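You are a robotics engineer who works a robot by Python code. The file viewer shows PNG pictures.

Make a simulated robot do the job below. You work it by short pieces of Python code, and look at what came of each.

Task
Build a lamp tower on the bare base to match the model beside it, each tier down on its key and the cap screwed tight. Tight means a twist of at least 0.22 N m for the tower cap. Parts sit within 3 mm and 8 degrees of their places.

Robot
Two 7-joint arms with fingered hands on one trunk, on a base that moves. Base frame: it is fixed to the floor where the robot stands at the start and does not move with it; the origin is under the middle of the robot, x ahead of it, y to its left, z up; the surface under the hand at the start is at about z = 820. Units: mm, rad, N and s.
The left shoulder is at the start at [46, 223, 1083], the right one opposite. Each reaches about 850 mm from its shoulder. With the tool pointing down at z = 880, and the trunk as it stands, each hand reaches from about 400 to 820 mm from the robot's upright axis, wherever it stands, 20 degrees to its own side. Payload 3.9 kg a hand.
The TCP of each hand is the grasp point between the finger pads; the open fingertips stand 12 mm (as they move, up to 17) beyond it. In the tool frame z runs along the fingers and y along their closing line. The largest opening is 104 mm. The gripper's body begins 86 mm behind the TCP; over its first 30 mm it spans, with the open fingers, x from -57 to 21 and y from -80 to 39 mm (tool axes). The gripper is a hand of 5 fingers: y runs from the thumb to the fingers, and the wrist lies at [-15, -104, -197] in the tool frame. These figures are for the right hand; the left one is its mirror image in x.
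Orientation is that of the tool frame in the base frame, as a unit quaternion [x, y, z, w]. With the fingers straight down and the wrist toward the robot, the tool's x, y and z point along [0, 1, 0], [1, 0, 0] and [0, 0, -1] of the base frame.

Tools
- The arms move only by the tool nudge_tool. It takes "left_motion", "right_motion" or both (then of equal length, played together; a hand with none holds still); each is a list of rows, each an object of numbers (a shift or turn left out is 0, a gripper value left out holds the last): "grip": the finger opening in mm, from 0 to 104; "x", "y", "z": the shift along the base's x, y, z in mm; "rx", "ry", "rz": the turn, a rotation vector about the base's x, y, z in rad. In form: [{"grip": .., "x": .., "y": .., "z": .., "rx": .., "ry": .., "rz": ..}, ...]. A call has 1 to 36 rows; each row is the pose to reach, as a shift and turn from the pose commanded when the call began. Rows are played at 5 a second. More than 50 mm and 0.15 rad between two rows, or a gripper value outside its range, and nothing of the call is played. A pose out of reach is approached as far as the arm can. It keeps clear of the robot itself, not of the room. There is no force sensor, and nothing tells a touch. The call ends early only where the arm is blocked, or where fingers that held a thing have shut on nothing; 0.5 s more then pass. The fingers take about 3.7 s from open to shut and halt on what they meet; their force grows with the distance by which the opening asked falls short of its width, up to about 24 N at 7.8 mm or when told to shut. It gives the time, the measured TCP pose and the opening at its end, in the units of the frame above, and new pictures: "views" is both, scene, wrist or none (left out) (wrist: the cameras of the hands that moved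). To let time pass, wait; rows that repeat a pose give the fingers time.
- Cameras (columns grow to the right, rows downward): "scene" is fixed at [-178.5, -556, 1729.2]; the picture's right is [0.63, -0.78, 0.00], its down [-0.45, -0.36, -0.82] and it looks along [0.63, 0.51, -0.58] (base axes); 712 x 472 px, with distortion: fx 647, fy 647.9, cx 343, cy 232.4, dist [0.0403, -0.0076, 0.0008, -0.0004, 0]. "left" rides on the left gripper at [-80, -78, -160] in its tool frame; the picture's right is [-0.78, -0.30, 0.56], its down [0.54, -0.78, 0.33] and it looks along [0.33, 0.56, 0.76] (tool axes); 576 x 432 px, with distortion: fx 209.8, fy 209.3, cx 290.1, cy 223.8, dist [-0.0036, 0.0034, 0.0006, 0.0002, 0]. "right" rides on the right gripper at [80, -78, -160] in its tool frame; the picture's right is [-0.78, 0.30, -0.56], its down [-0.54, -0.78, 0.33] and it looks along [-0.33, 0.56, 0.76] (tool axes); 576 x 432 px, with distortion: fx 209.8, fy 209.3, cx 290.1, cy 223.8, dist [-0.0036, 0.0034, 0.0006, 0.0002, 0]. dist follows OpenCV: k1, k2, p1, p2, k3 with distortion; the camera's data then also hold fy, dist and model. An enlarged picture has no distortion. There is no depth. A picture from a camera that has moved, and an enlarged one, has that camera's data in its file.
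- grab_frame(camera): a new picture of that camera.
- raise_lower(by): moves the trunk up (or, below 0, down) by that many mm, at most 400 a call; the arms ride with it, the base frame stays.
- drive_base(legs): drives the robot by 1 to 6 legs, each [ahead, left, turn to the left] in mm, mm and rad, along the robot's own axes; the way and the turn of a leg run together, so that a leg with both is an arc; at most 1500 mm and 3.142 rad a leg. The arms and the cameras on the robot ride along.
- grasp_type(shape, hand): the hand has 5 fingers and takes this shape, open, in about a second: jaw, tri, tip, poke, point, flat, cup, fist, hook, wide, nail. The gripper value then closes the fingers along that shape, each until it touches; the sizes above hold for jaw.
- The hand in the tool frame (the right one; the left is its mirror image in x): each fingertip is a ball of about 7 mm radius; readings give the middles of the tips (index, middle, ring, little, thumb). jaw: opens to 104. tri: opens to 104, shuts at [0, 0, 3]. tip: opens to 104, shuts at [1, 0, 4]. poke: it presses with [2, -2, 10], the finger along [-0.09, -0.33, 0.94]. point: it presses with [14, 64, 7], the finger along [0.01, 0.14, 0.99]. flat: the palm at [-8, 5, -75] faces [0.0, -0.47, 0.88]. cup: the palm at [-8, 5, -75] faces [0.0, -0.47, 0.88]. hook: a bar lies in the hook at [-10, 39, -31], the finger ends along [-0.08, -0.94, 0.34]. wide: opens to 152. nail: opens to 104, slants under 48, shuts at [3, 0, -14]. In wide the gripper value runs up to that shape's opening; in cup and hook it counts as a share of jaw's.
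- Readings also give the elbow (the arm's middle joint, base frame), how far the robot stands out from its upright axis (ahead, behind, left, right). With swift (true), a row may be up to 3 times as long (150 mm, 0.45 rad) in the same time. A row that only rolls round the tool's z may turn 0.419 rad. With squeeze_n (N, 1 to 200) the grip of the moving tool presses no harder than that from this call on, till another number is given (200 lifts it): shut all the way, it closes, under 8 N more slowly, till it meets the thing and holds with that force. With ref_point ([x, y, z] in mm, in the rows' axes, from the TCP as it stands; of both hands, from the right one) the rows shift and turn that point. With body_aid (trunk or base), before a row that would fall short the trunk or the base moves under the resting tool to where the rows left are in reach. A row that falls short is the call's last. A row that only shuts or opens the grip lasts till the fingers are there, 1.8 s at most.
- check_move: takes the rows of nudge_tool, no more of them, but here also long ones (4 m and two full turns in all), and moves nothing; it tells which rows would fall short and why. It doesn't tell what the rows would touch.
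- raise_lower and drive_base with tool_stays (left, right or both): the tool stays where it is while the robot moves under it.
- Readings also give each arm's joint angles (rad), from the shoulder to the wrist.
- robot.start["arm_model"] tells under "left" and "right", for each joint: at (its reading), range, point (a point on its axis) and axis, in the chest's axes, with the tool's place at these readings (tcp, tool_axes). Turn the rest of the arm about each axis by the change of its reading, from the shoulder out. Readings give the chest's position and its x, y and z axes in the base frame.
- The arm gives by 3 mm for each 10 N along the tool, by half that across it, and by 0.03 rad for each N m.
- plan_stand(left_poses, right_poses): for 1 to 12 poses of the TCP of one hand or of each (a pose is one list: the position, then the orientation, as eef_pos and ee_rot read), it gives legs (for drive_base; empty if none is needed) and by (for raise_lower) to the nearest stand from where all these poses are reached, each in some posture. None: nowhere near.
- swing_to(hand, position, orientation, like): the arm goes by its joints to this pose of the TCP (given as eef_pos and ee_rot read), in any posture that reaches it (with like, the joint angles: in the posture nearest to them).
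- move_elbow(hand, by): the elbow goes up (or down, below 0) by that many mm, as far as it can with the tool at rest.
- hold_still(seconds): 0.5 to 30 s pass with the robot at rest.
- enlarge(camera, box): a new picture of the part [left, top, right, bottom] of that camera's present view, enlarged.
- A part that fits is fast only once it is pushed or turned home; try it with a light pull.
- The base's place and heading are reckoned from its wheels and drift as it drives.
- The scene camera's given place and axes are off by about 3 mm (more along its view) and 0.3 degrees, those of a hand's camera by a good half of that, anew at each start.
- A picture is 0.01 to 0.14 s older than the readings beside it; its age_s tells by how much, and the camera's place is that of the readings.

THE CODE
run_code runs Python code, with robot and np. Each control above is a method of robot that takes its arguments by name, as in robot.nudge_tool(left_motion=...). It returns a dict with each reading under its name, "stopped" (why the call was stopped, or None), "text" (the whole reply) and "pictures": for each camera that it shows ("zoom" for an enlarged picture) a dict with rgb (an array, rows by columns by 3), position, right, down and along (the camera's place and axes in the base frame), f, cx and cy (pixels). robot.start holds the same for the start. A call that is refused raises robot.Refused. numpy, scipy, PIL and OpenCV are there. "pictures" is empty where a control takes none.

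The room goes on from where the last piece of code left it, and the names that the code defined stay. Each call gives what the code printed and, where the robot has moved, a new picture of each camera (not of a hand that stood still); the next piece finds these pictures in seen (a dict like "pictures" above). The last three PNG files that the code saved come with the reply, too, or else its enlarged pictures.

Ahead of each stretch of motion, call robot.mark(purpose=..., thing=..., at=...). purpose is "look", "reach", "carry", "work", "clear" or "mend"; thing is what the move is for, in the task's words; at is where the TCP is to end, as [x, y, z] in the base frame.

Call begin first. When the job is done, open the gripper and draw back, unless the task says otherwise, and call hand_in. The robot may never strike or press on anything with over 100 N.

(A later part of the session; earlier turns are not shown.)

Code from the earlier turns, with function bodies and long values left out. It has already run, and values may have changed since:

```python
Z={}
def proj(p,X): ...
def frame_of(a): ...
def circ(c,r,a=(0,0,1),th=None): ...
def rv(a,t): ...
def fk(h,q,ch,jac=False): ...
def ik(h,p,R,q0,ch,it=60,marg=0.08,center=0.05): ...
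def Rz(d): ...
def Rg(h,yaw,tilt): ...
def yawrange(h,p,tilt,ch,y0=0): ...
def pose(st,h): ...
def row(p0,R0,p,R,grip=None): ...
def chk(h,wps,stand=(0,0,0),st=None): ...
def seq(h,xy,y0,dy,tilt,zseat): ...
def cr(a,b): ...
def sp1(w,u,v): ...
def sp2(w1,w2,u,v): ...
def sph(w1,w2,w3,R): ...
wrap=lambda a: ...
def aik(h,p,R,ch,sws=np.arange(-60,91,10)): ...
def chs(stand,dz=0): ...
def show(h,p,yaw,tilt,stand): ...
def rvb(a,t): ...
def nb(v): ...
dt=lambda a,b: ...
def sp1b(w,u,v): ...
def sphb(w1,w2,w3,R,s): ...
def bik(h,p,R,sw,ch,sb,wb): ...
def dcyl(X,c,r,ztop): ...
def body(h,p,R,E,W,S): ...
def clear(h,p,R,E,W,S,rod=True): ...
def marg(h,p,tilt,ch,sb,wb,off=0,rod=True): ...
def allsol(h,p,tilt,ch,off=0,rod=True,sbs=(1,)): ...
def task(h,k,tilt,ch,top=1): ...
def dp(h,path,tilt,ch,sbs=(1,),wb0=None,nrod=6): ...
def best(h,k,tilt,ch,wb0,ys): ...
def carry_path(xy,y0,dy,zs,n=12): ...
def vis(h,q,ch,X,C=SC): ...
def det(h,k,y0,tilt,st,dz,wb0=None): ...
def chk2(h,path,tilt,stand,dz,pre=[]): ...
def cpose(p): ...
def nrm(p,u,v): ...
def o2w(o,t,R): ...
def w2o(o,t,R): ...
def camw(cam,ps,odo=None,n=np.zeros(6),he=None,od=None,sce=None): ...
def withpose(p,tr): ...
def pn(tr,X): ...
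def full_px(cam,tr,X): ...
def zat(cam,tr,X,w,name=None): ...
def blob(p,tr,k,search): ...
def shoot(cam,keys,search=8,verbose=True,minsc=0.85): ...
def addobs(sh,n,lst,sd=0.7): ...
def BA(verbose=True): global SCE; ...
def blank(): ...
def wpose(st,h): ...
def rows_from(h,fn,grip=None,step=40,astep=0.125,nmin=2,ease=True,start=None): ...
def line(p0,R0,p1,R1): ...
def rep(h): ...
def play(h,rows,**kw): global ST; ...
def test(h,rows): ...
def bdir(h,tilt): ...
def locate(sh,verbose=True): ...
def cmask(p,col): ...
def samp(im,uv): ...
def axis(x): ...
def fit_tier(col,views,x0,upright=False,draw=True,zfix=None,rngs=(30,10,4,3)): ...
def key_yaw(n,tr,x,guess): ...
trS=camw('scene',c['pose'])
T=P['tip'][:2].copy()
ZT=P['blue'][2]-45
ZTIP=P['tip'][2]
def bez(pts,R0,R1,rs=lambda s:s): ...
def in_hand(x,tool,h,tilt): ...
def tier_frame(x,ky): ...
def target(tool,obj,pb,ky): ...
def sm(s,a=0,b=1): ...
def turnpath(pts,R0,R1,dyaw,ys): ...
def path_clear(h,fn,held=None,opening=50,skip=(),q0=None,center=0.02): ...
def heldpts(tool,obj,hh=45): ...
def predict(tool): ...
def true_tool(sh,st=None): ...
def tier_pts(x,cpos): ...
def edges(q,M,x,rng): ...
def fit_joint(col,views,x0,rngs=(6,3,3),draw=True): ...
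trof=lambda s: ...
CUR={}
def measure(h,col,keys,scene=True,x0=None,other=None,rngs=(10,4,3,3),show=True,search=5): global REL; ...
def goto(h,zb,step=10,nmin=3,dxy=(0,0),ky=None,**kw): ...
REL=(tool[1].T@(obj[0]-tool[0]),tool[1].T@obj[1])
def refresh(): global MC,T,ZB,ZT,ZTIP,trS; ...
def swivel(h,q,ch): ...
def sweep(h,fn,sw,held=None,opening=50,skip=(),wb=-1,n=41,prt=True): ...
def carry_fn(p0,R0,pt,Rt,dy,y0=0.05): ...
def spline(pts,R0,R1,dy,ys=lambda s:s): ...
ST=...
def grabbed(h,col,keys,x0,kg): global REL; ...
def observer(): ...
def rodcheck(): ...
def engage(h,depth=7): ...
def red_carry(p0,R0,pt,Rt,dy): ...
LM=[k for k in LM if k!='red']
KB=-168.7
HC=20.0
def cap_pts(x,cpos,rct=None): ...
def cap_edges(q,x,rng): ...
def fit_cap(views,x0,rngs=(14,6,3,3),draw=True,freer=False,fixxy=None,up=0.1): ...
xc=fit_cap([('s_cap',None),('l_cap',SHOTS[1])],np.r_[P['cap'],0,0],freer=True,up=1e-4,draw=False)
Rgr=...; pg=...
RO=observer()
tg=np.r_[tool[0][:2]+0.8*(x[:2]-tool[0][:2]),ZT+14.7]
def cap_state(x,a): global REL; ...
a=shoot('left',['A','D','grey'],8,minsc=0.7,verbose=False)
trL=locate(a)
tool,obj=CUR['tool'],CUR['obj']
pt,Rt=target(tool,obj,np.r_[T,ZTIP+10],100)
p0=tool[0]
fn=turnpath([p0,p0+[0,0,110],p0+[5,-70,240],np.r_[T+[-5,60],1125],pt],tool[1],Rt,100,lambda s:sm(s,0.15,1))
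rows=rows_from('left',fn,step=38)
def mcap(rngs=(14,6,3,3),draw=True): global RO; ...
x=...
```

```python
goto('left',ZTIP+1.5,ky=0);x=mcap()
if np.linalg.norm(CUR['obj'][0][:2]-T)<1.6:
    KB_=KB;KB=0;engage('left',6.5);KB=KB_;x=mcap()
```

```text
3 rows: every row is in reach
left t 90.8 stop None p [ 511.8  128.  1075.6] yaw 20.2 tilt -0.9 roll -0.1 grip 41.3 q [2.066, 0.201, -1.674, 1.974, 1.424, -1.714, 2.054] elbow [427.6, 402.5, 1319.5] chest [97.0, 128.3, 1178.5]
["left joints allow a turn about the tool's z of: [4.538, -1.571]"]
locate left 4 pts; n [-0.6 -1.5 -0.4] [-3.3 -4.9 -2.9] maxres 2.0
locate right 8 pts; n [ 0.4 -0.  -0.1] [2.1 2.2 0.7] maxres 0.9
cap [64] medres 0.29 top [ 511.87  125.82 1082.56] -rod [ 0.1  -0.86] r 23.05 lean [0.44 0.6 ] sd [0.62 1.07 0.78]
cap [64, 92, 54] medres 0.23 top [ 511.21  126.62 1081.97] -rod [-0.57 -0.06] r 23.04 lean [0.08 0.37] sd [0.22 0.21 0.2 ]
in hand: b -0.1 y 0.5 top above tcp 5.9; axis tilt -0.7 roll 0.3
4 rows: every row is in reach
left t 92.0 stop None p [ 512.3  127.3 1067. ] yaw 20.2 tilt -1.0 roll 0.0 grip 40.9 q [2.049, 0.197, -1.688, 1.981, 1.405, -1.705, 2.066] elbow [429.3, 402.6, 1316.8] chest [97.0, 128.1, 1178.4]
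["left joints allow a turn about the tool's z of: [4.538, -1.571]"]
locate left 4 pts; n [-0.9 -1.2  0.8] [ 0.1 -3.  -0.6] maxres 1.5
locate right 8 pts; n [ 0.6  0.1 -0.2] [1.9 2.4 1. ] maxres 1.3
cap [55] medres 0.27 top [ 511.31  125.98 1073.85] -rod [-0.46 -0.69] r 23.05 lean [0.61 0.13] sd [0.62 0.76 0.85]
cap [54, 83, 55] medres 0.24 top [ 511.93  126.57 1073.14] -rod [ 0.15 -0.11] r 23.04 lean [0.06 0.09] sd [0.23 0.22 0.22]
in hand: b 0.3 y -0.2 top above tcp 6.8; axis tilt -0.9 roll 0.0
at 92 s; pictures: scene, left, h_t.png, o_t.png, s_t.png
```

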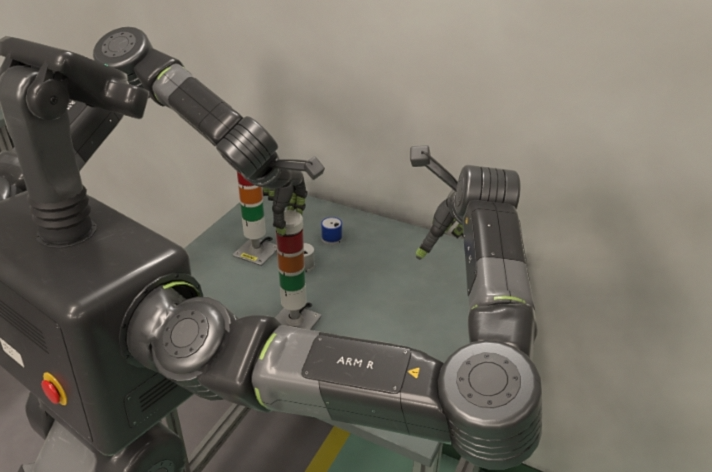

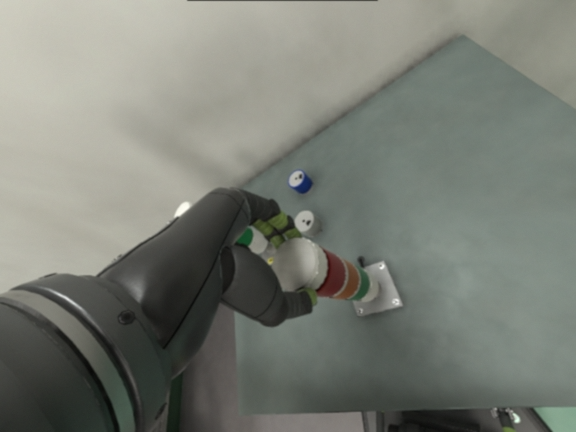

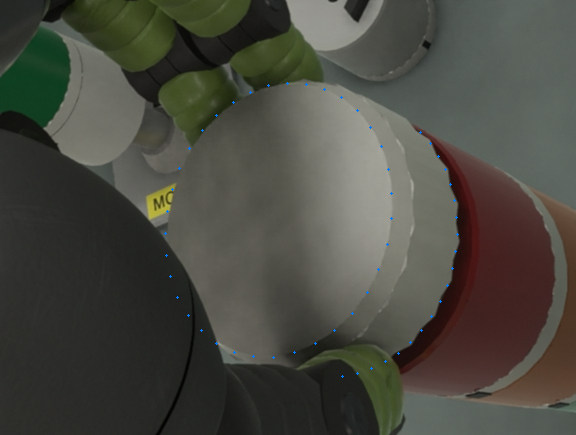

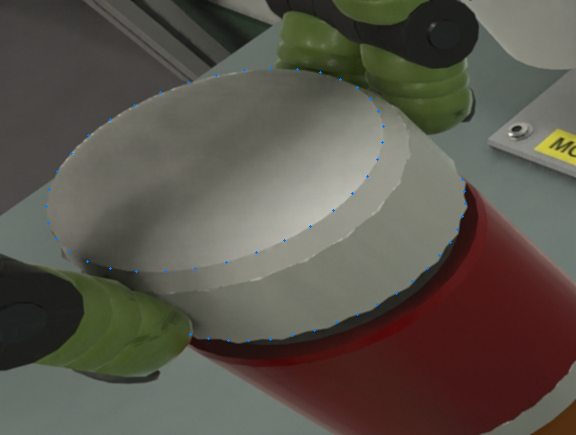

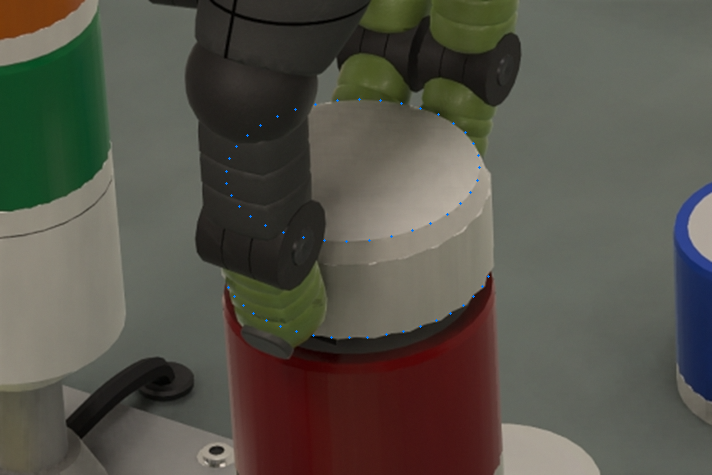

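```python
play('left',[{'z':-2.5},{'z':-4.6}]);x=mcap(rngs=(8,4,3))
```

```text
left t 92.5 stop None p [ 512.   128.5 1066.6] yaw 20.2 tilt -0.9 roll 0.1 grip 41.0 q [2.046, 0.195, -1.689, 1.981, 1.4, -1.705, 2.07] elbow [428.7, 403.3, 1315.3] chest [95.8, 129.6, 1178.9]
["left joints allow a turn about the tool's z of: [4.538, -1.571]"]
locate left 4 pts; n [-1.  -0.7 -0.4] [-0.8 -0.2 -2.2] maxres 1.6
locate right 8 pts; n [-0.4 -0.9  0.6] [ 1.1  3.2 -0.4] maxres 1.1
cap [62] medres 0.25 top [ 512.    127.35 1070.87] -rod [0.23 0.68] r 23.05 lean [-0.13  0.89] sd [0.58 0.64 0.73]
cap [62, 82, 52] medres 0.24 top [ 511.75  126.58 1071.81] -rod [-0.02 -0.1 ] r 23.05 lean [-0.1   0.14] sd [0.23 0.23 0.22]
in hand: b -0.1 y 0.2 top above tcp 6.1; axis tilt -0.9 roll 0.0
at 93 s; pictures: scene, h_t.png, o_t.png, s_t.png
```

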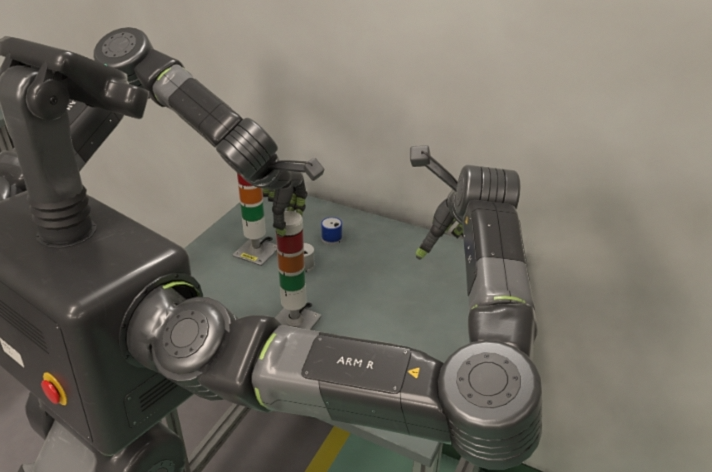

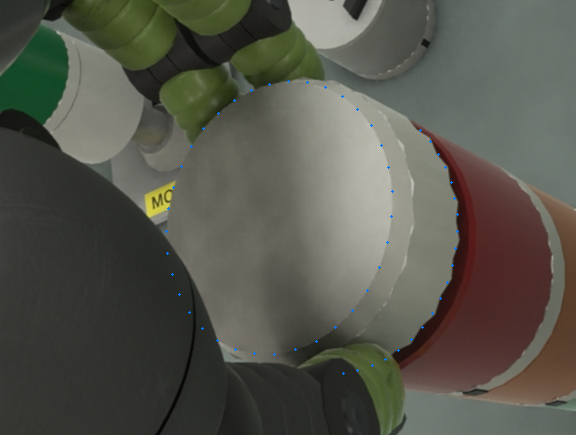

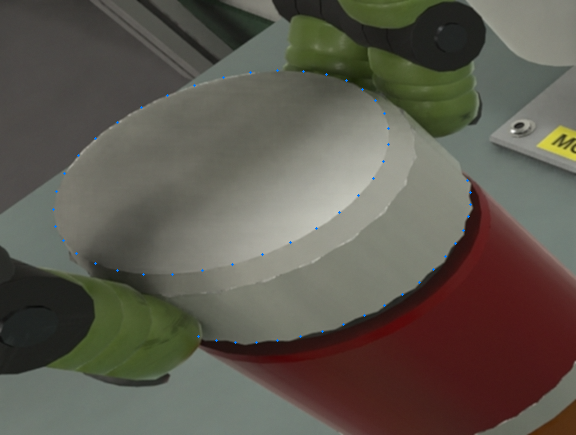

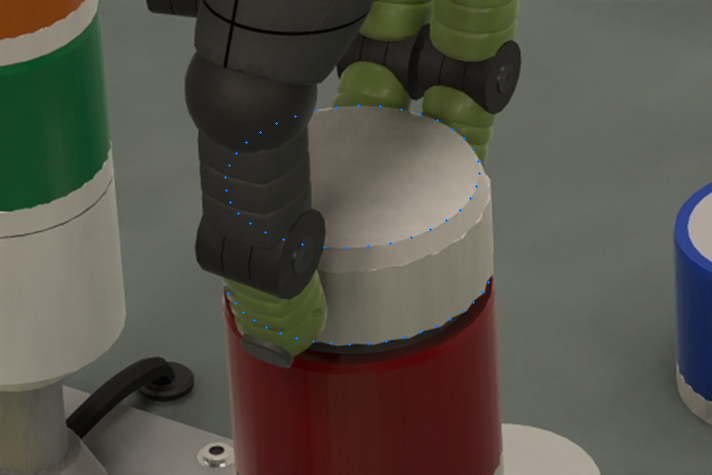

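```python
def twist(deg,dz=0,grip=None,astep=0.14,dxy=(0,0)):
    R=wpose(ST,'left')[1];yaw=np.degrees(np.arctan2(R[1,1],R[0,1]));d=Rz(yaw+226)@[2.7,0,0]
    n=max(2,int(np.ceil(abs(np.radians(deg))/astep+1)));w=np.ones(n);w[[0,-1]]=0.5;rows=[]
    for s in np.cumsum(w)/w.sum():
        t=d-Rz(deg*s)@d;r=dict(x=float(t[0]+dxy[0]*s),y=float(t[1]+dxy[1]*s),z=float(dz*s),rz=float(np.radians(deg*s)))
        if grip: r['grip']=grip
        rows.append(r)
    return rows
robot.mark(purpose='work',thing='tower cap',at=[T[0],T[1],1063])
rows=twist(-178,-1.0)
if test('left',rows): play('left',rows);print(ST['left_fingertips'])
x=mcap()
```

```text
24 rows: every row is in reach
left t 97.7 stop None p [ 509.9  122.5 1064.2] yaw -157.3 tilt -1.0 roll 0.0 grip 42.1 q [1.649, 0.208, -1.349, 1.328, 2.217, -1.784, -1.496] elbow [457.6, 408.1, 1193.8] chest [98.7, 127.1, 1177.7]
["left joints allow a turn about the tool's z of: [1.571, -4.712]"]
[[-9.6, 26.7, 3.4], [9.5, 25.1, 3.1], [24.9, -4.8, -65.1], [37.2, -6.4, -70.1], [-0.9, -32.2, 2.8]]
locate left 4 pts; n [-0.8  0.1 -2. ] [2.1 2.5 4.5] maxres 0.8
locate right 8 pts; n [-0.2 -1.2  0.4] [0.4 2.3 0.1] maxres 0.9
cap [63] medres 0.29 top [ 513.02  126.46 1072.28] -rod [ 1.24 -0.22] r 23.05 lean [-0.26 -0.5 ] sd [0.78 0.68 0.66]
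cap [64, 38, 19] medres 0.25 top [ 512.1   126.5  1071.32] -rod [ 0.32 -0.18] r 23.05 lean [ 0.43 -0.42] sd [0.24 0.23 0.22]
in hand: b 0.2 y -0.6 top above tcp 7.2; axis tilt -1.3 roll -0.1
at 98 s; pictures: scene, left, h_t.png, o_t.png, s_t.png
```

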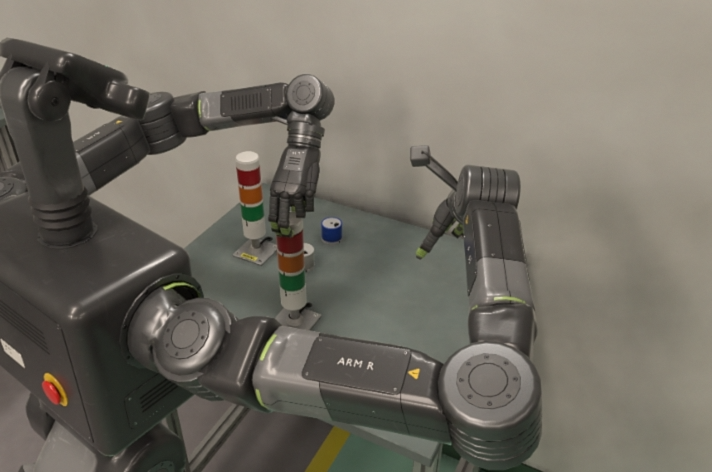

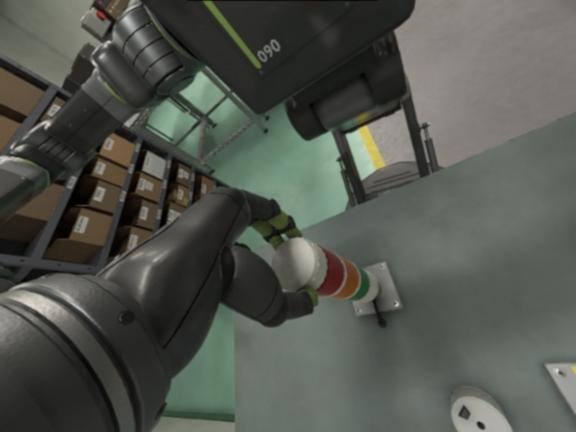

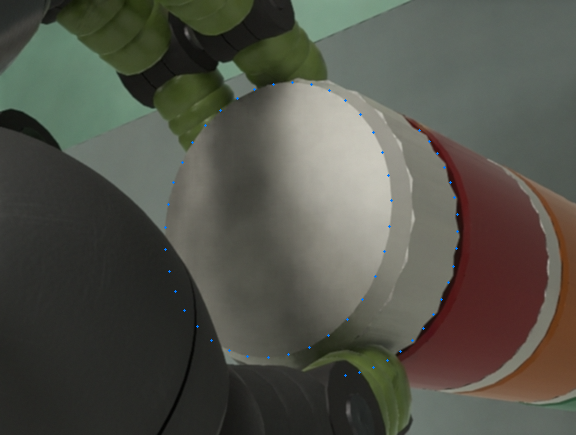

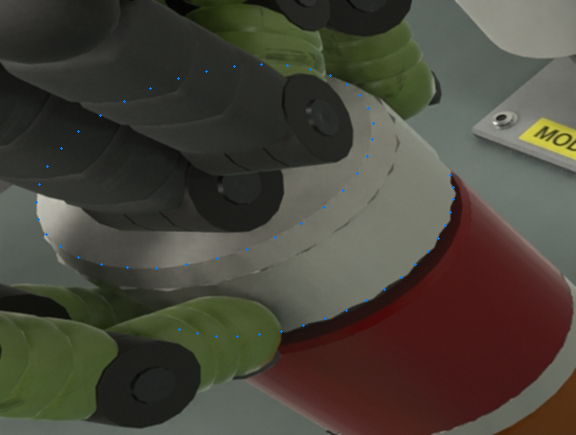

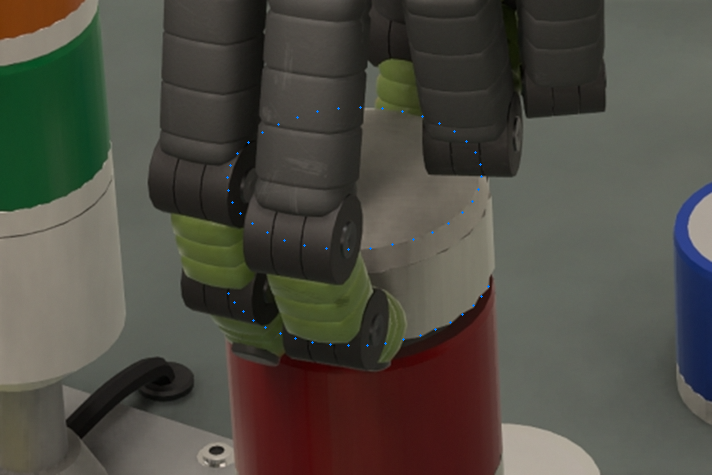

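```python
rows=[{'grip':66,'z':2.0}]+[dict(r,z=r['z']+2.0) for r in twist(178,1.8,66,astep=0.147)]
if test('left',rows): play('left',rows)
x=mcap(rngs=(25,12,6,3,3))
```

```text
24 rows: every row is in reach
left t 102.9 stop None p [ 512.   128.3 1065.1] yaw 20.4 tilt -1.0 roll 0.2 grip 65.6 q [2.086, 0.19, -1.721, 1.984, 1.422, -1.674, 2.082] elbow [426.0, 398.3, 1324.3] chest [98.3, 127.2, 1178.0]
["left joints allow a turn about the tool's z of: [4.538, -1.571]"]
locate left 4 pts; n [-0.7 -0.7 -0.8] [-1.2 -0.3 -2.7] maxres 2.0
locate right 8 pts; n [ 0.4 -1.3 -0. ] [0.5 2.9 0.3] maxres 1.1
cap [58] medres 0.27 top [ 512.4   127.28 1070.24] -rod [0.63 0.6 ] r 23.05 lean [-0.39  0.75] sd [0.54 0.64 0.73]
cap [59, 76, 54] medres 0.24 top [ 511.66  126.47 1071.44] -rod [-0.11 -0.21] r 23.05 lean [-0.11  0.14] sd [0.22 0.21 0.2 ]
in hand: b -0.4 y 0.3 top above tcp 6.7; axis tilt -0.9 roll 0.2
at 103 s; pictures: scene, left, h_t.png, o_t.png, s_t.png
```

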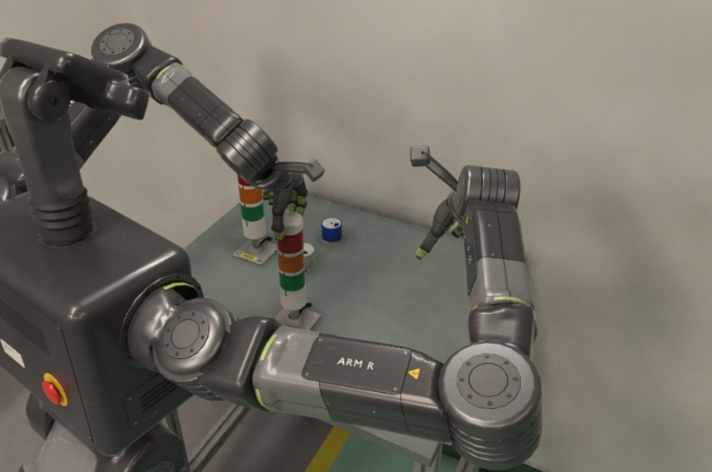

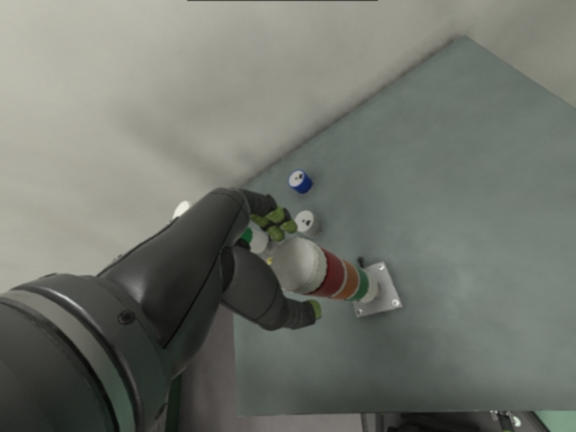

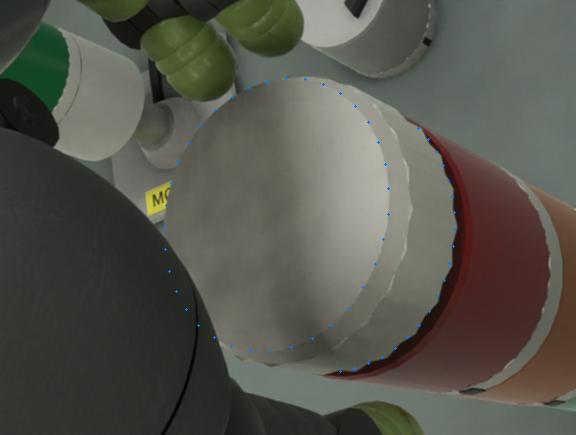

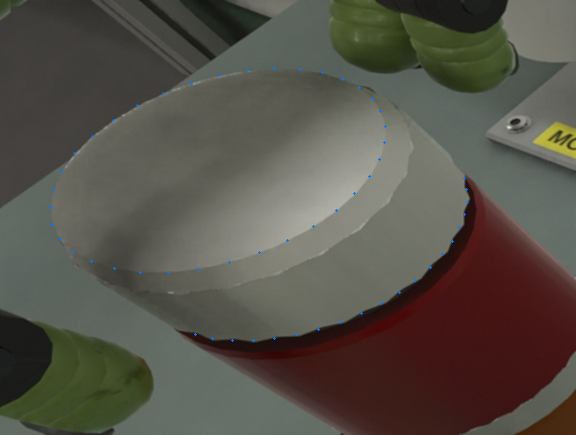

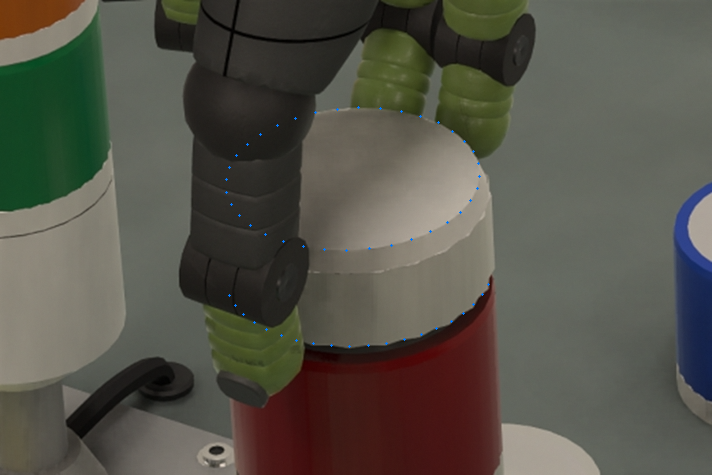

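```python
def yawnow():
    R=wpose(ST,'left')[1];return np.degrees(np.arctan2(R[1,1],R[0,1]))
rows=[{'grip':30,'z':0.8}]+[dict(r,z=r['z']+0.8) for r in twist(-185,-1.8,30)]
y0=yawnow()
if test('left',rows): play('left',rows,squeeze_n=12);print(ST['left_fingertips'],'turned',yawnow()-y0)
x=mcap()
```

```text
26 rows: every row is in reach
left t 109.2 stop None p [ 510.1  122.5 1064.1] yaw -165.0 tilt -1.4 roll 0.1 grip 40.6 q [1.662, 0.173, -1.37, 1.288, 2.229, -1.847, -1.616] elbow [460.3, 396.3, 1197.7] chest [98.1, 128.7, 1178.4]
["left joints allow a turn about the tool's z of: [1.396, -4.887]"]
[[-9.1, 26.7, 3.9], [9.1, 25.2, 3.8], [25.4, -3.6, -65.1], [37.2, -6.1, -70.7], [-1.0, -31.7, 3.2]] turned -185.410567091412
locate left 4 pts; n [-0.   0.1 -0.2] [ 4.6 -0.2 -1.4] maxres 1.8
locate right 8 pts; n [-0.1 -1.2  0.1] [0.3 2.3 0.2] maxres 0.8
cap [68] medres 0.25 top [ 511.88  126.3  1071.52] -rod [ 0.1  -0.38] r 23.05 lean [-0.57 -0.43] sd [0.61 0.71 0.47]
cap [66, 37, 22] medres 0.28 top [ 511.81  126.39 1070.89] -rod [ 0.04 -0.29] r 23.05 lean [-0.03 -0.35] sd [0.25 0.25 0.22]
in hand: b 0.5 y -1.2 top above tcp 6.9; axis tilt -1.4 roll 0.2
at 109 s; pictures: scene, left, h_t.png, o_t.png, s_t.png
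```

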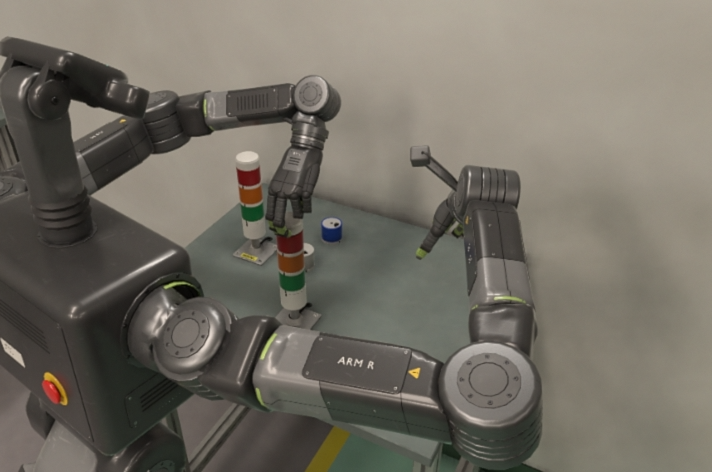

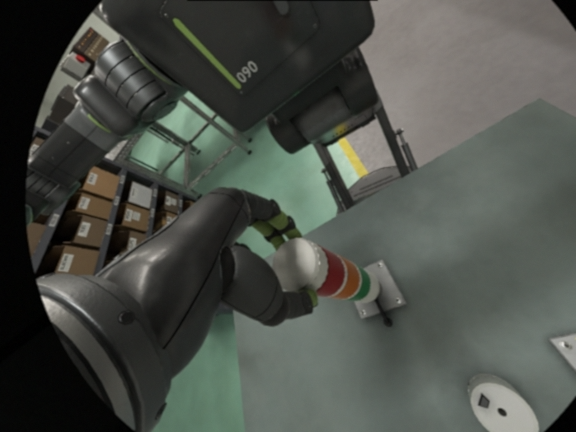

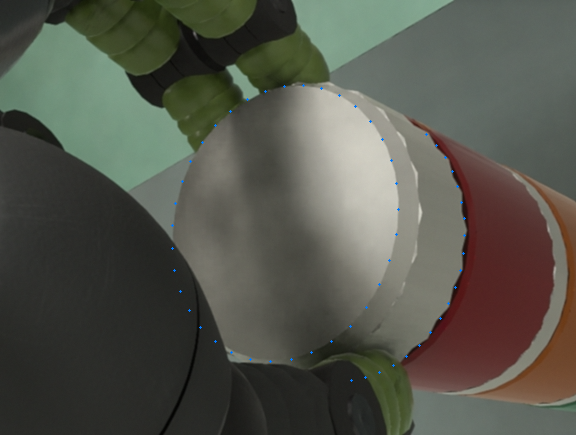

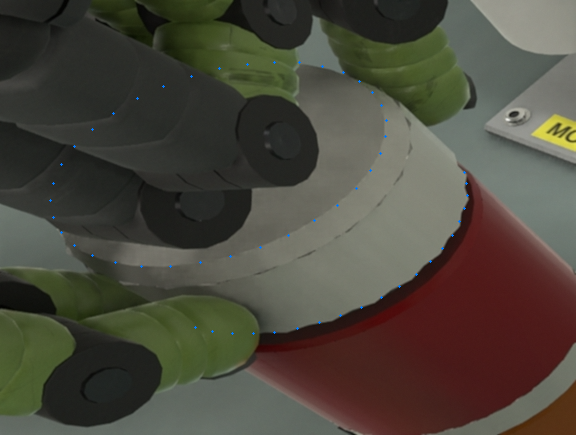

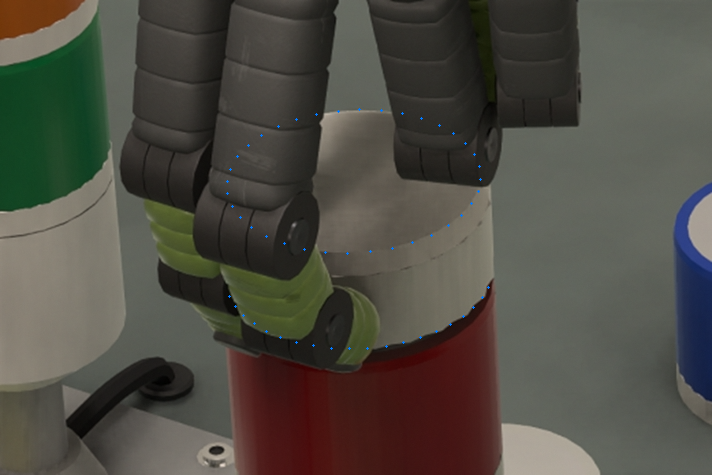

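```python
HIST=[]
def capz():
    x=fit_cap([('s_t',None)],np.r_[T,CUR['x'][2],0,0],rngs=(5,3,3),fixxy=T+[0,-0.15],up=1e-4,draw=False);HIST.append(round(x[2],2));print(HIST)
def stroke(back,fwd,sq=12,up=1.3,down=-1.8):
    rows=[{'grip':66,'z':up}]+[dict(r,z=r['z']+up) for r in twist(back,0,66,astep=0.147)]
    if not(test('left',rows) and play('left',rows)): return False
    mcap(rngs=(25,12,6,3,3),draw=False);capz();y0=yawnow()
    rows=[{'grip':30}]+twist(-fwd,down,30)
    if not(test('left',rows) and play('left',rows,squeeze_n=sq)): return False
    print(ST['left_fingertips'],'lag deg %.2f'%(yawnow()-y0+fwd));mcap();capz();return True
stroke(215,172)
```

```text
28 rows: every row is in reach
left t 115.3 stop None p [ 510.6  128.5 1065.2] yaw 50.5 tilt -1.1 roll 0.1 grip 68.0 q [2.171, 0.026, -1.831, 1.775, 1.71, -1.778, 2.47] elbow [412.5, 344.6, 1346.7] chest [97.3, 127.5, 1177.0]
["left joints allow a turn about the tool's z of: [5.061, -1.047]"]
locate left 5 pts; n [-0.2 -0.3  0.5] [-1.8 -0.7 -1. ] maxres 0.6
locate right 8 pts; n [-0.1 -1.7  0.2] [0.7 2.5 0.3] maxres 1.1
cap [79] medres 0.20 top [ 511.93  126.79 1069.66] -rod [0.15 0.11] r 23.05 lean [-0.35  0.67] sd [0.51 0.5  0.63]
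cap [79, 91, 58] medres 0.25 top [ 511.68  126.55 1070.88] -rod [-0.1  -0.13] r 23.04 lean [-0.04  0.05] sd [0.18 0.18 0.18]
in hand: b 0.6 y -0.2 top above tcp 6.0; axis tilt -0.9 roll 0.1
cap [58] medres 0.19 top [ 511.73  126.57 1070.86] -rod [-0.05 -0.11] r 23.05 lean [0. 0.] sd [0.07 0.07 0.07]
[np.float64(1070.86)]
24 rows: every row is in reach
left t 121.6 stop None p [ 513.7  121.1 1063.8] yaw -121.6 tilt -1.3 roll 0.3 grip 38.5 q [1.705, 0.419, -1.436, 1.588, 2.187, -1.344, -0.981] elbow [437.2, 471.7, 1208.6] chest [97.8, 128.8, 1177.2]
["left joints allow a turn about the tool's z of: [2.094, -4.014]"]
[[-9.1, 26.1, 3.7], [8.5, 24.7, 3.7], [25.2, -4.0, -67.0], [36.9, -6.0, -69.7], [0.4, -31.4, 3.3]] lag deg -0.18
locate left 1 pts; n [-0.4  0.3 -0. ] [ 1.2  1.7 -0.4] maxres 0.0
locate right 8 pts; n [ 0.1 -1.3  0.2] [0.4 2.7 0.2] maxres 0.9
cap [77] medres 0.24 top [ 512.96  126.34 1071.97] -rod [ 1.18 -0.33] r 23.05 lean [ 0.22 -0.42] sd [0.7  0.7  1.21]
cap [77, 24, 44] medres 0.25 top [ 511.72  126.6  1070.3 ] -rod [-0.06 -0.08] r 23.05 lean [-0.03 -0.25] sd [0.32 0.33 0.31]
in hand: b 1.1 y -1.0 top above tcp 6.2; axis tilt -1.4 roll 0.6
cap [44] medres 0.15 top [ 511.7   126.58 1070.36] -rod [-0.08 -0.1 ] r 23.05 lean [-0. -0.] sd [0.11 0.09 0.1 ]
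[np.float64(1070.86), np.float64(1070.36)]
at 122 s; pictures: scene, left, h_t.png, o_t.png, s_t.png
```

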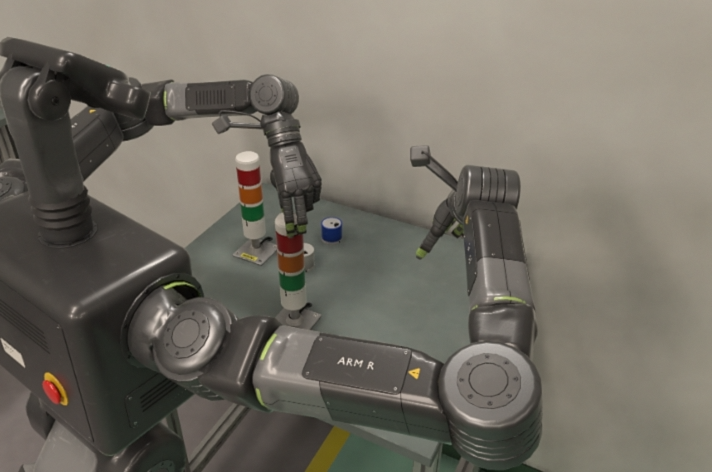

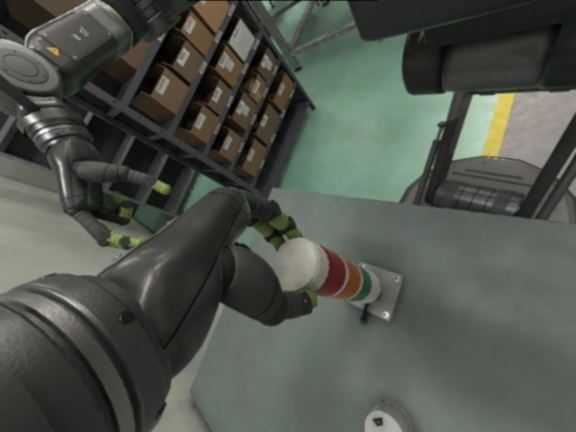

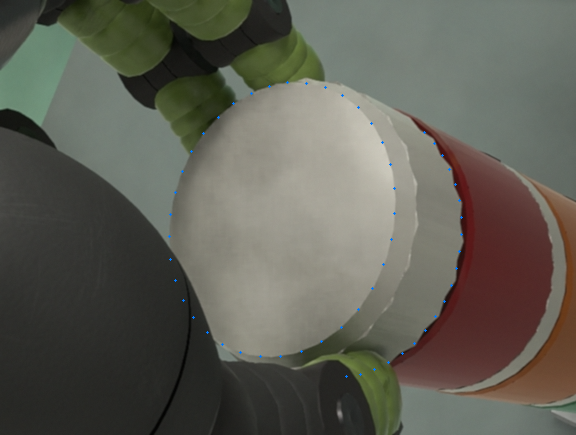

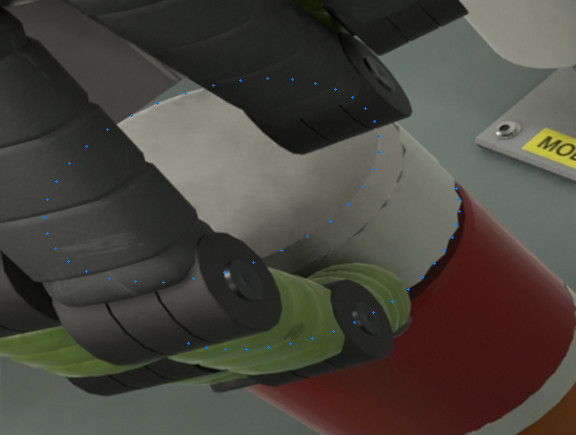

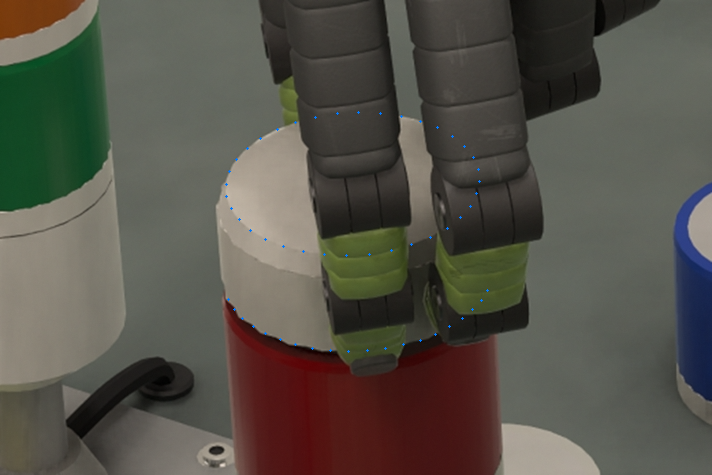

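```python
import io,contextlib
def quiet(f,*a,**k):
    b=io.StringIO()
    with contextlib.redirect_stdout(b): r=f(*a,**k)
    print('\n'.join(l[:150] for l in b.getvalue().split('\n') if l.startswith(('left t','in hand','[[')) or 'short' in l));return r
for i in range(4):
    z0=HIST[-1]
    if not quiet(stroke,52-yawnow(),180): break
    print('cap top',HIST[-1])
    if z0-HIST[-1]<0.33: break
```

```text
left t 126.5 stop None p [ 510.5  127.  1064.2] yaw 51.9 tilt -1.2 roll -0.1 grip 68.0 q [2.197, 0.009, -1.864, 1.763, 1.749, -1.749, 2.48] elbow [408
in hand: b -0.0 y 0.4 top above tcp 6.3; axis tilt -1.1 roll -0.0
left t 132.5 stop None p [ 512.9  123.3 1064.3] yaw -127.8 tilt -1.3 roll 0.5 grip 41.3 q [1.712, 0.389, -1.447, 1.541, 2.229, -1.4, -1.091] elbow [44
[[-8.6, 27.0, 2.8], [9.8, 24.5, 3.7], [25.4, -4.3, -65.5], [37.7, -4.9, -70.6], [-0.6, -30.7, 2.4]] lag deg 0.36
in hand: b 0.6 y -0.3 top above tcp 6.2; axis tilt -1.4 roll 0.6
cap top 1069.88
left t 137.8 stop None p [ 512.   129.4 1063.7] yaw 51.9 tilt -1.1 roll 0.2 grip 67.5 q [2.227, 0.003, -1.892, 1.766, 1.766, -1.717, 2.475] elbow [404
in hand: b 0.1 y -0.4 top above tcp 6.8; axis tilt -1.0 roll 0.2
left t 144.0 stop None p [ 511.5  121.5 1063.9] yaw -128.4 tilt -1.2 roll 0.7 grip 40.7 q [1.719, 0.391, -1.463, 1.539, 2.244, -1.398, -1.11] elbow [4
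[[-8.3, 26.1, 3.9], [8.6, 25.1, 3.9], [24.4, -5.2, -64.8], [36.7, -5.2, -70.8], [1.1, -31.7, 2.5]] lag deg -0.26
in hand: b -0.4 y -0.7 top above tcp 6.1; axis tilt -1.6 roll 0.6
cap top 1069.36
left t 149.3 stop None p [ 511.   128.5 1063.2] yaw 52.0 tilt -1.4 roll 0.1 grip 66.0 q [2.264, -0.012, -1.929, 1.768, 1.798, -1.676, 2.468] elbow [39
in hand: b 1.1 y -0.9 top above tcp 6.9; axis tilt -1.1 roll 0.3
left t 155.5 stop None p [ 512.6  122.3 1063.6] yaw -128.0 tilt -1.6 roll 0.3 grip 41.3 q [1.74, 0.394, -1.496, 1.545, 2.257, -1.37, -1.117] elbow [43
[[-7.6, 27.0, 4.2], [9.0, 26.3, 2.2], [24.9, -5.0, -65.3], [36.5, -5.7, -71.1], [-1.5, -31.0, 3.6]] lag deg -0.00
in hand: b 0.9 y -0.2 top above tcp 6.5; axis tilt -1.7 roll 0.6
cap top 1068.85
left t 160.7 stop None p [ 512.   129.7 1063.1] yaw 52.2 tilt -1.0 roll 0.0 grip 66.9 q [2.286, -0.021, -1.951, 1.761, 1.82, -1.648, 2.461] elbow [390
in hand: b -0.3 y -0.4 top above tcp 6.4; axis tilt -1.0 roll 0.0
left t 167.0 stop None p [ 512.4  122.8 1063.4] yaw -127.8 tilt -1.2 roll 0.4 grip 40.2 q [1.747, 0.393, -1.501, 1.543, 2.267, -1.372, -1.114] elbow [
[[-9.1, 25.9, 4.1], [9.2, 24.9, 3.9], [24.8, -5.3, -65.0], [36.8, -6.3, -69.3], [-0.7, -32.1, 2.9]] lag deg -0.00
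in hand: b -0.3 y -0.6 top above tcp 5.5; axis tilt -1.4 roll 0.7
cap top 1068.36
at 167 s; pictures: scene, left, h_t.png, o_t.png, s_t.png
```

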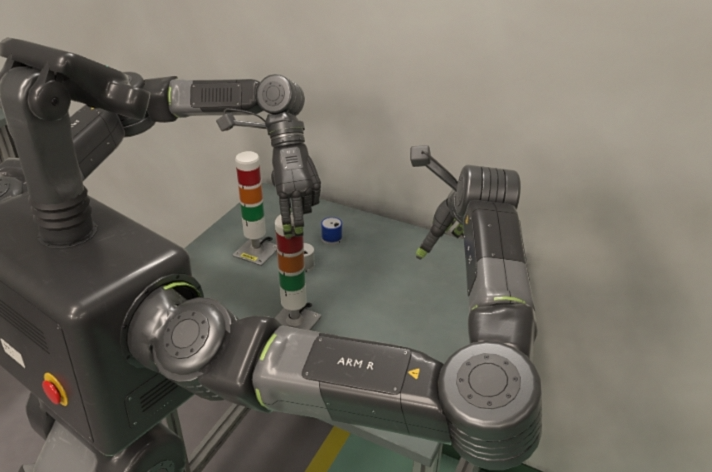

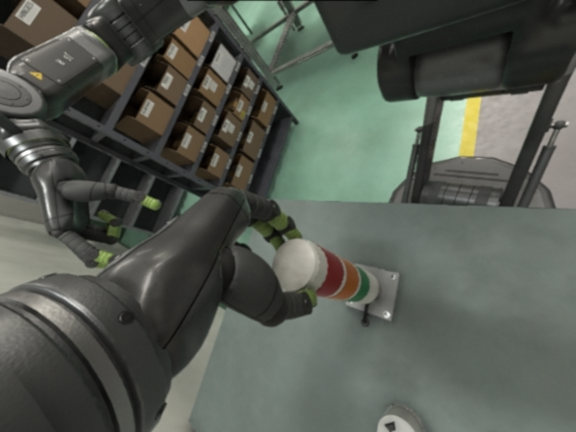

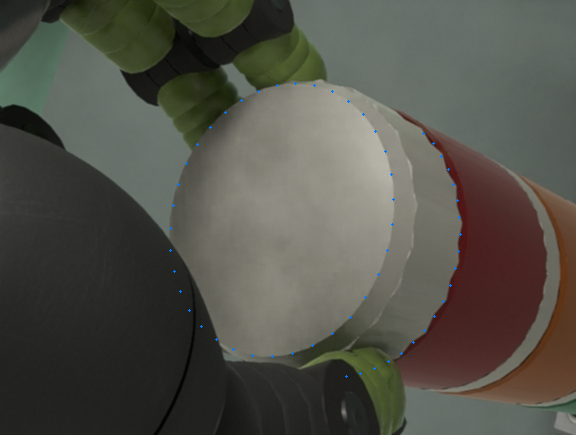

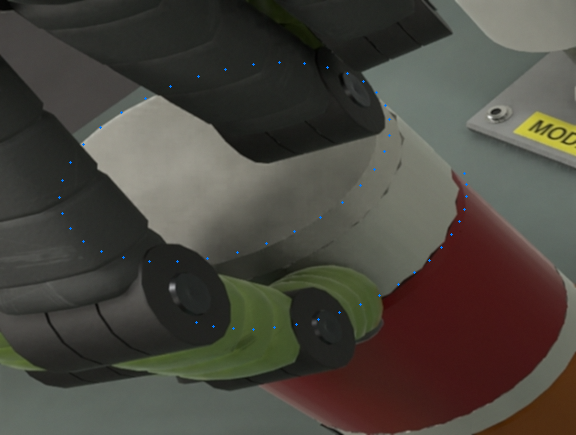

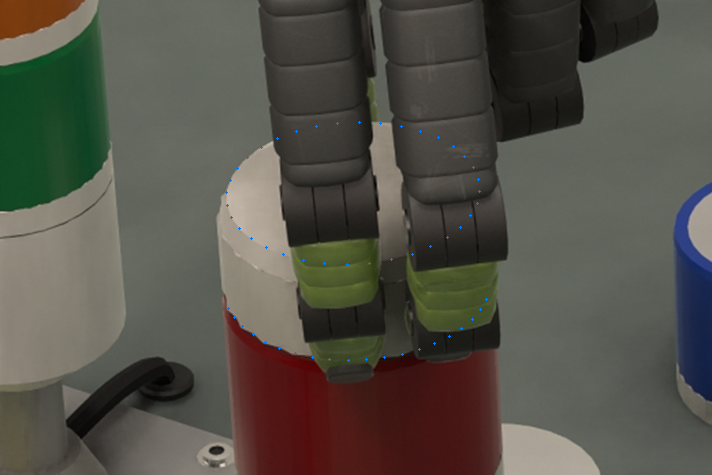

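```python
def knurl(n='s_t',tr=None,z=None,N=24):
    q=withpose(Z[n],tr or trS);im=np.asarray(q['rgb']).astype(np.float32);v=q['position'][:2]-T;a0=np.arctan2(v[1],v[0]);th=a0+np.radians(np.arange(-70,70.1,0.5));z=(z or HIST[-1])-20
    hs=np.arange(-1.6,1.61,0.1);G=np.array([proj(q,circ(np.r_[T+[-0.05,-0.1],z+h],24.7,th=th)) for h in hs]);I=samp(im,G)
    w=I[-1];r=I[0];ok=(w.min(1)/w.max(1)>0.78)&(w.min(1)>70)&(r[:,0]>1.8*r[:,1])
    t=np.clip((I[...,1]-r[:,1])/np.maximum(w[:,1]-r[:,1],1),0,1).sum(0)*0.1;u=th-a0
    A=np.c_[np.cos(N*th),np.sin(N*th),np.ones_like(u),u,u*u,u**3][ok];c,*_=np.linalg.lstsq(A,t[ok],rcond=None)
    return round(float(np.degrees(np.arctan2(c[1],c[0]))/N%(360/N)),2),round(float(np.hypot(*c[:2])),3),int(ok.sum())
print({N:knurl(N=N) for N in(18,20,22,24,26,28)})
quiet(stroke,52-yawnow(),180);print(HIST[-3:],knurl())
```

```text
{18: (0.69, 0.13, 95), 20: (17.62, 0.233, 95), 22: (15.59, 0.283, 95), 24: (13.8, 0.295, 95), 26: (12.32, 0.273, 95), 28: (11.02, 0.181, 95)}
left t 172.3 stop None p [ 510.5  129.6 1063. ] yaw 52.0 tilt -1.2 roll 0.2 grip 66.8 q [2.302, -0.028, -1.967, 1.765, 1.833, -1.628, 2.459] elbow [39
in hand: b 0.2 y 0.0 top above tcp 6.4; axis tilt -0.9 roll 0.1
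left t 178.4 stop None p [ 512.5  122.7 1062.5] yaw -128.3 tilt -1.5 roll 0.5 grip 40.8 q [1.738, 0.396, -1.496, 1.546, 2.26, -1.374, -1.122] elbow [4
[[-8.4, 26.8, 4.2], [9.3, 25.1, 3.9], [25.8, -3.4, -65.8], [37.4, -6.1, -70.5], [0.0, -31.9, 2.2]] lag deg -0.26
in hand: b -0.2 y -0.4 top above tcp 6.2; axis tilt -1.6 roll 0.5
[np.float64(1068.36), np.float64(1068.35), np.float64(1067.88)] (14.08, 0.339, 96)
at 178 s; pictures: scene, h_t.png, o_t.png, s_t.png
```

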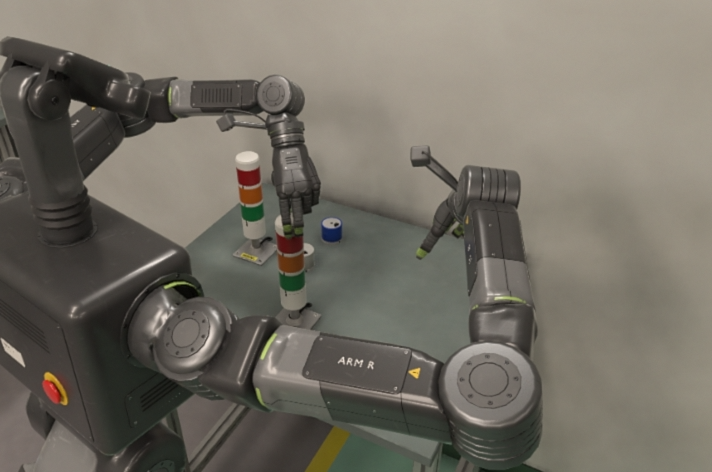

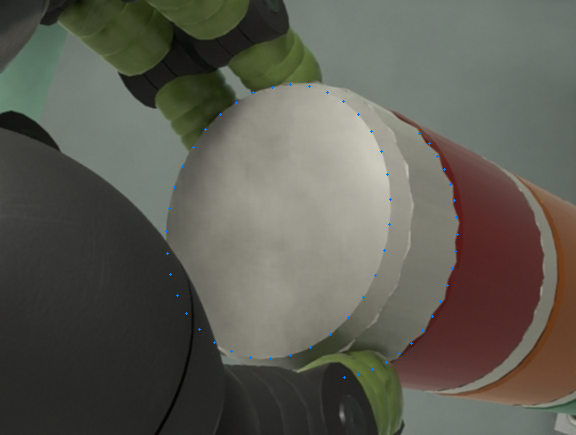

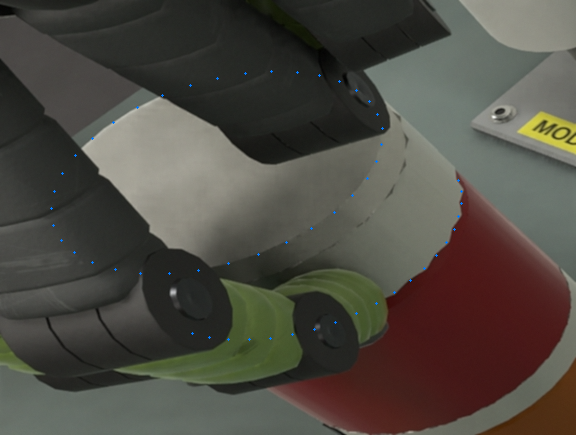

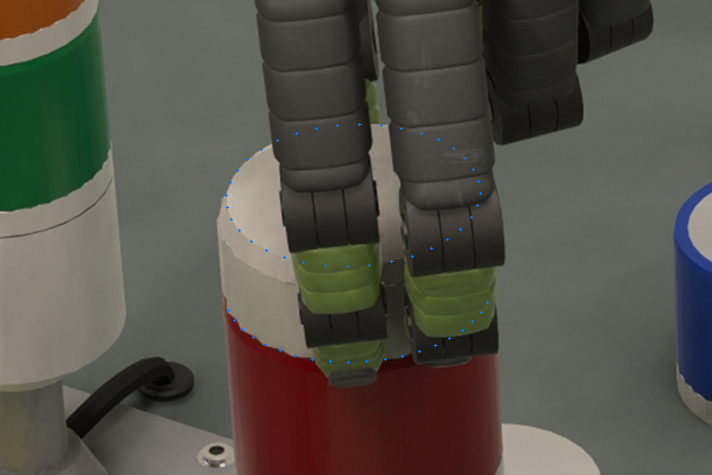

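```python
def look():
    b=io.StringIO()
    with contextlib.redirect_stdout(b): mcap(rngs=(25,12,6,3,3));capz()
    R=CUR['tool'][1];k=knurl();print('top',HIST[-1],'knurl',k,knurl('h_t',trof(CUR['a'])),'yaw read %.2f true %.2f'%(yawnow(),np.degrees(np.arctan2(R[1,1],R[0,1]))),'cmd %.2f'%YC,'above tcp %.1f'%(CUR['x'][2]-CUR['tool'][0][2]),[ST['left_fingertips'][i] for i in(0,1,4)]);return k[0]
rows=[{'grip':66,'z':1.5}]+[dict(r,z=r['z']+1.5) for r in twist(180,0,66,astep=0.147)]
if test('left',rows): play('left',rows)
YC=52.0;k0=look()
for i in range(3):
    z0=HIST[-1];play('left',([{'grip':30}] if i==0 else [])+twist(-52.5,-0.4,30),squeeze_n=12);YC-=52.5;k1=look()
    slip=(k1-(k0-52.5)+7.5)%15-7.5;print('slip mod 15: %.1f'%slip,'dz %.2f'%(HIST[-1]-z0));k0=k1
    if abs(slip)>2 or z0-HIST[-1]<0.08: break
```

```text
24 rows: every row is in reach
left t 183.6 stop None p [ 510.7  129.7 1061.9] yaw 51.9 tilt -1.0 roll 0.0 grip 66.6 q [2.279, -0.019, -1.951, 1.77, 1.81, -1.646, 2.466] elbow [393.6, 334.6, 1376.7] chest [97.5, 128.1, 1179.7]
["left joints allow a turn about the tool's z of: [5.061, -1.047]"]
top 1067.88 knurl (14.07, 0.341, 204) (14.08, 0.678, 209) yaw read 51.88 true 51.73 cmd 52.00 above tcp 6.4 [[-8.3, 39.9, 3.6], [8.9, 39.7, 4.5], [0.3, -40.9, 2.9]]
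left t 186.7 stop None p [ 514.   129.6 1062.4] yaw -0.7 tilt -1.5 roll 0.2 grip 39.7 q [2.26, 0.258, -1.901, 2.077, 1.41, -1.288, 1.805] elbow [394.1, 422.1, 1366.4] chest [98.1, 128.9, 1178.0]
["left joints allow a turn about the tool's z of: [4.189, -1.92]"]
top 1067.8 knurl (10.23, 0.265, 207) (10.27, 0.645, 193) yaw read -0.65 true -0.66 cmd -0.50 above tcp 5.7 [[-7.6, 27.1, 3.3], [8.5, 25.2, 3.9], [-0.7, -32.3, 3.1]]
slip mod 15: 3.7 dz -0.08
at 187 s; pictures: scene, left, h_t.png, o_t.png, s_t.png
```

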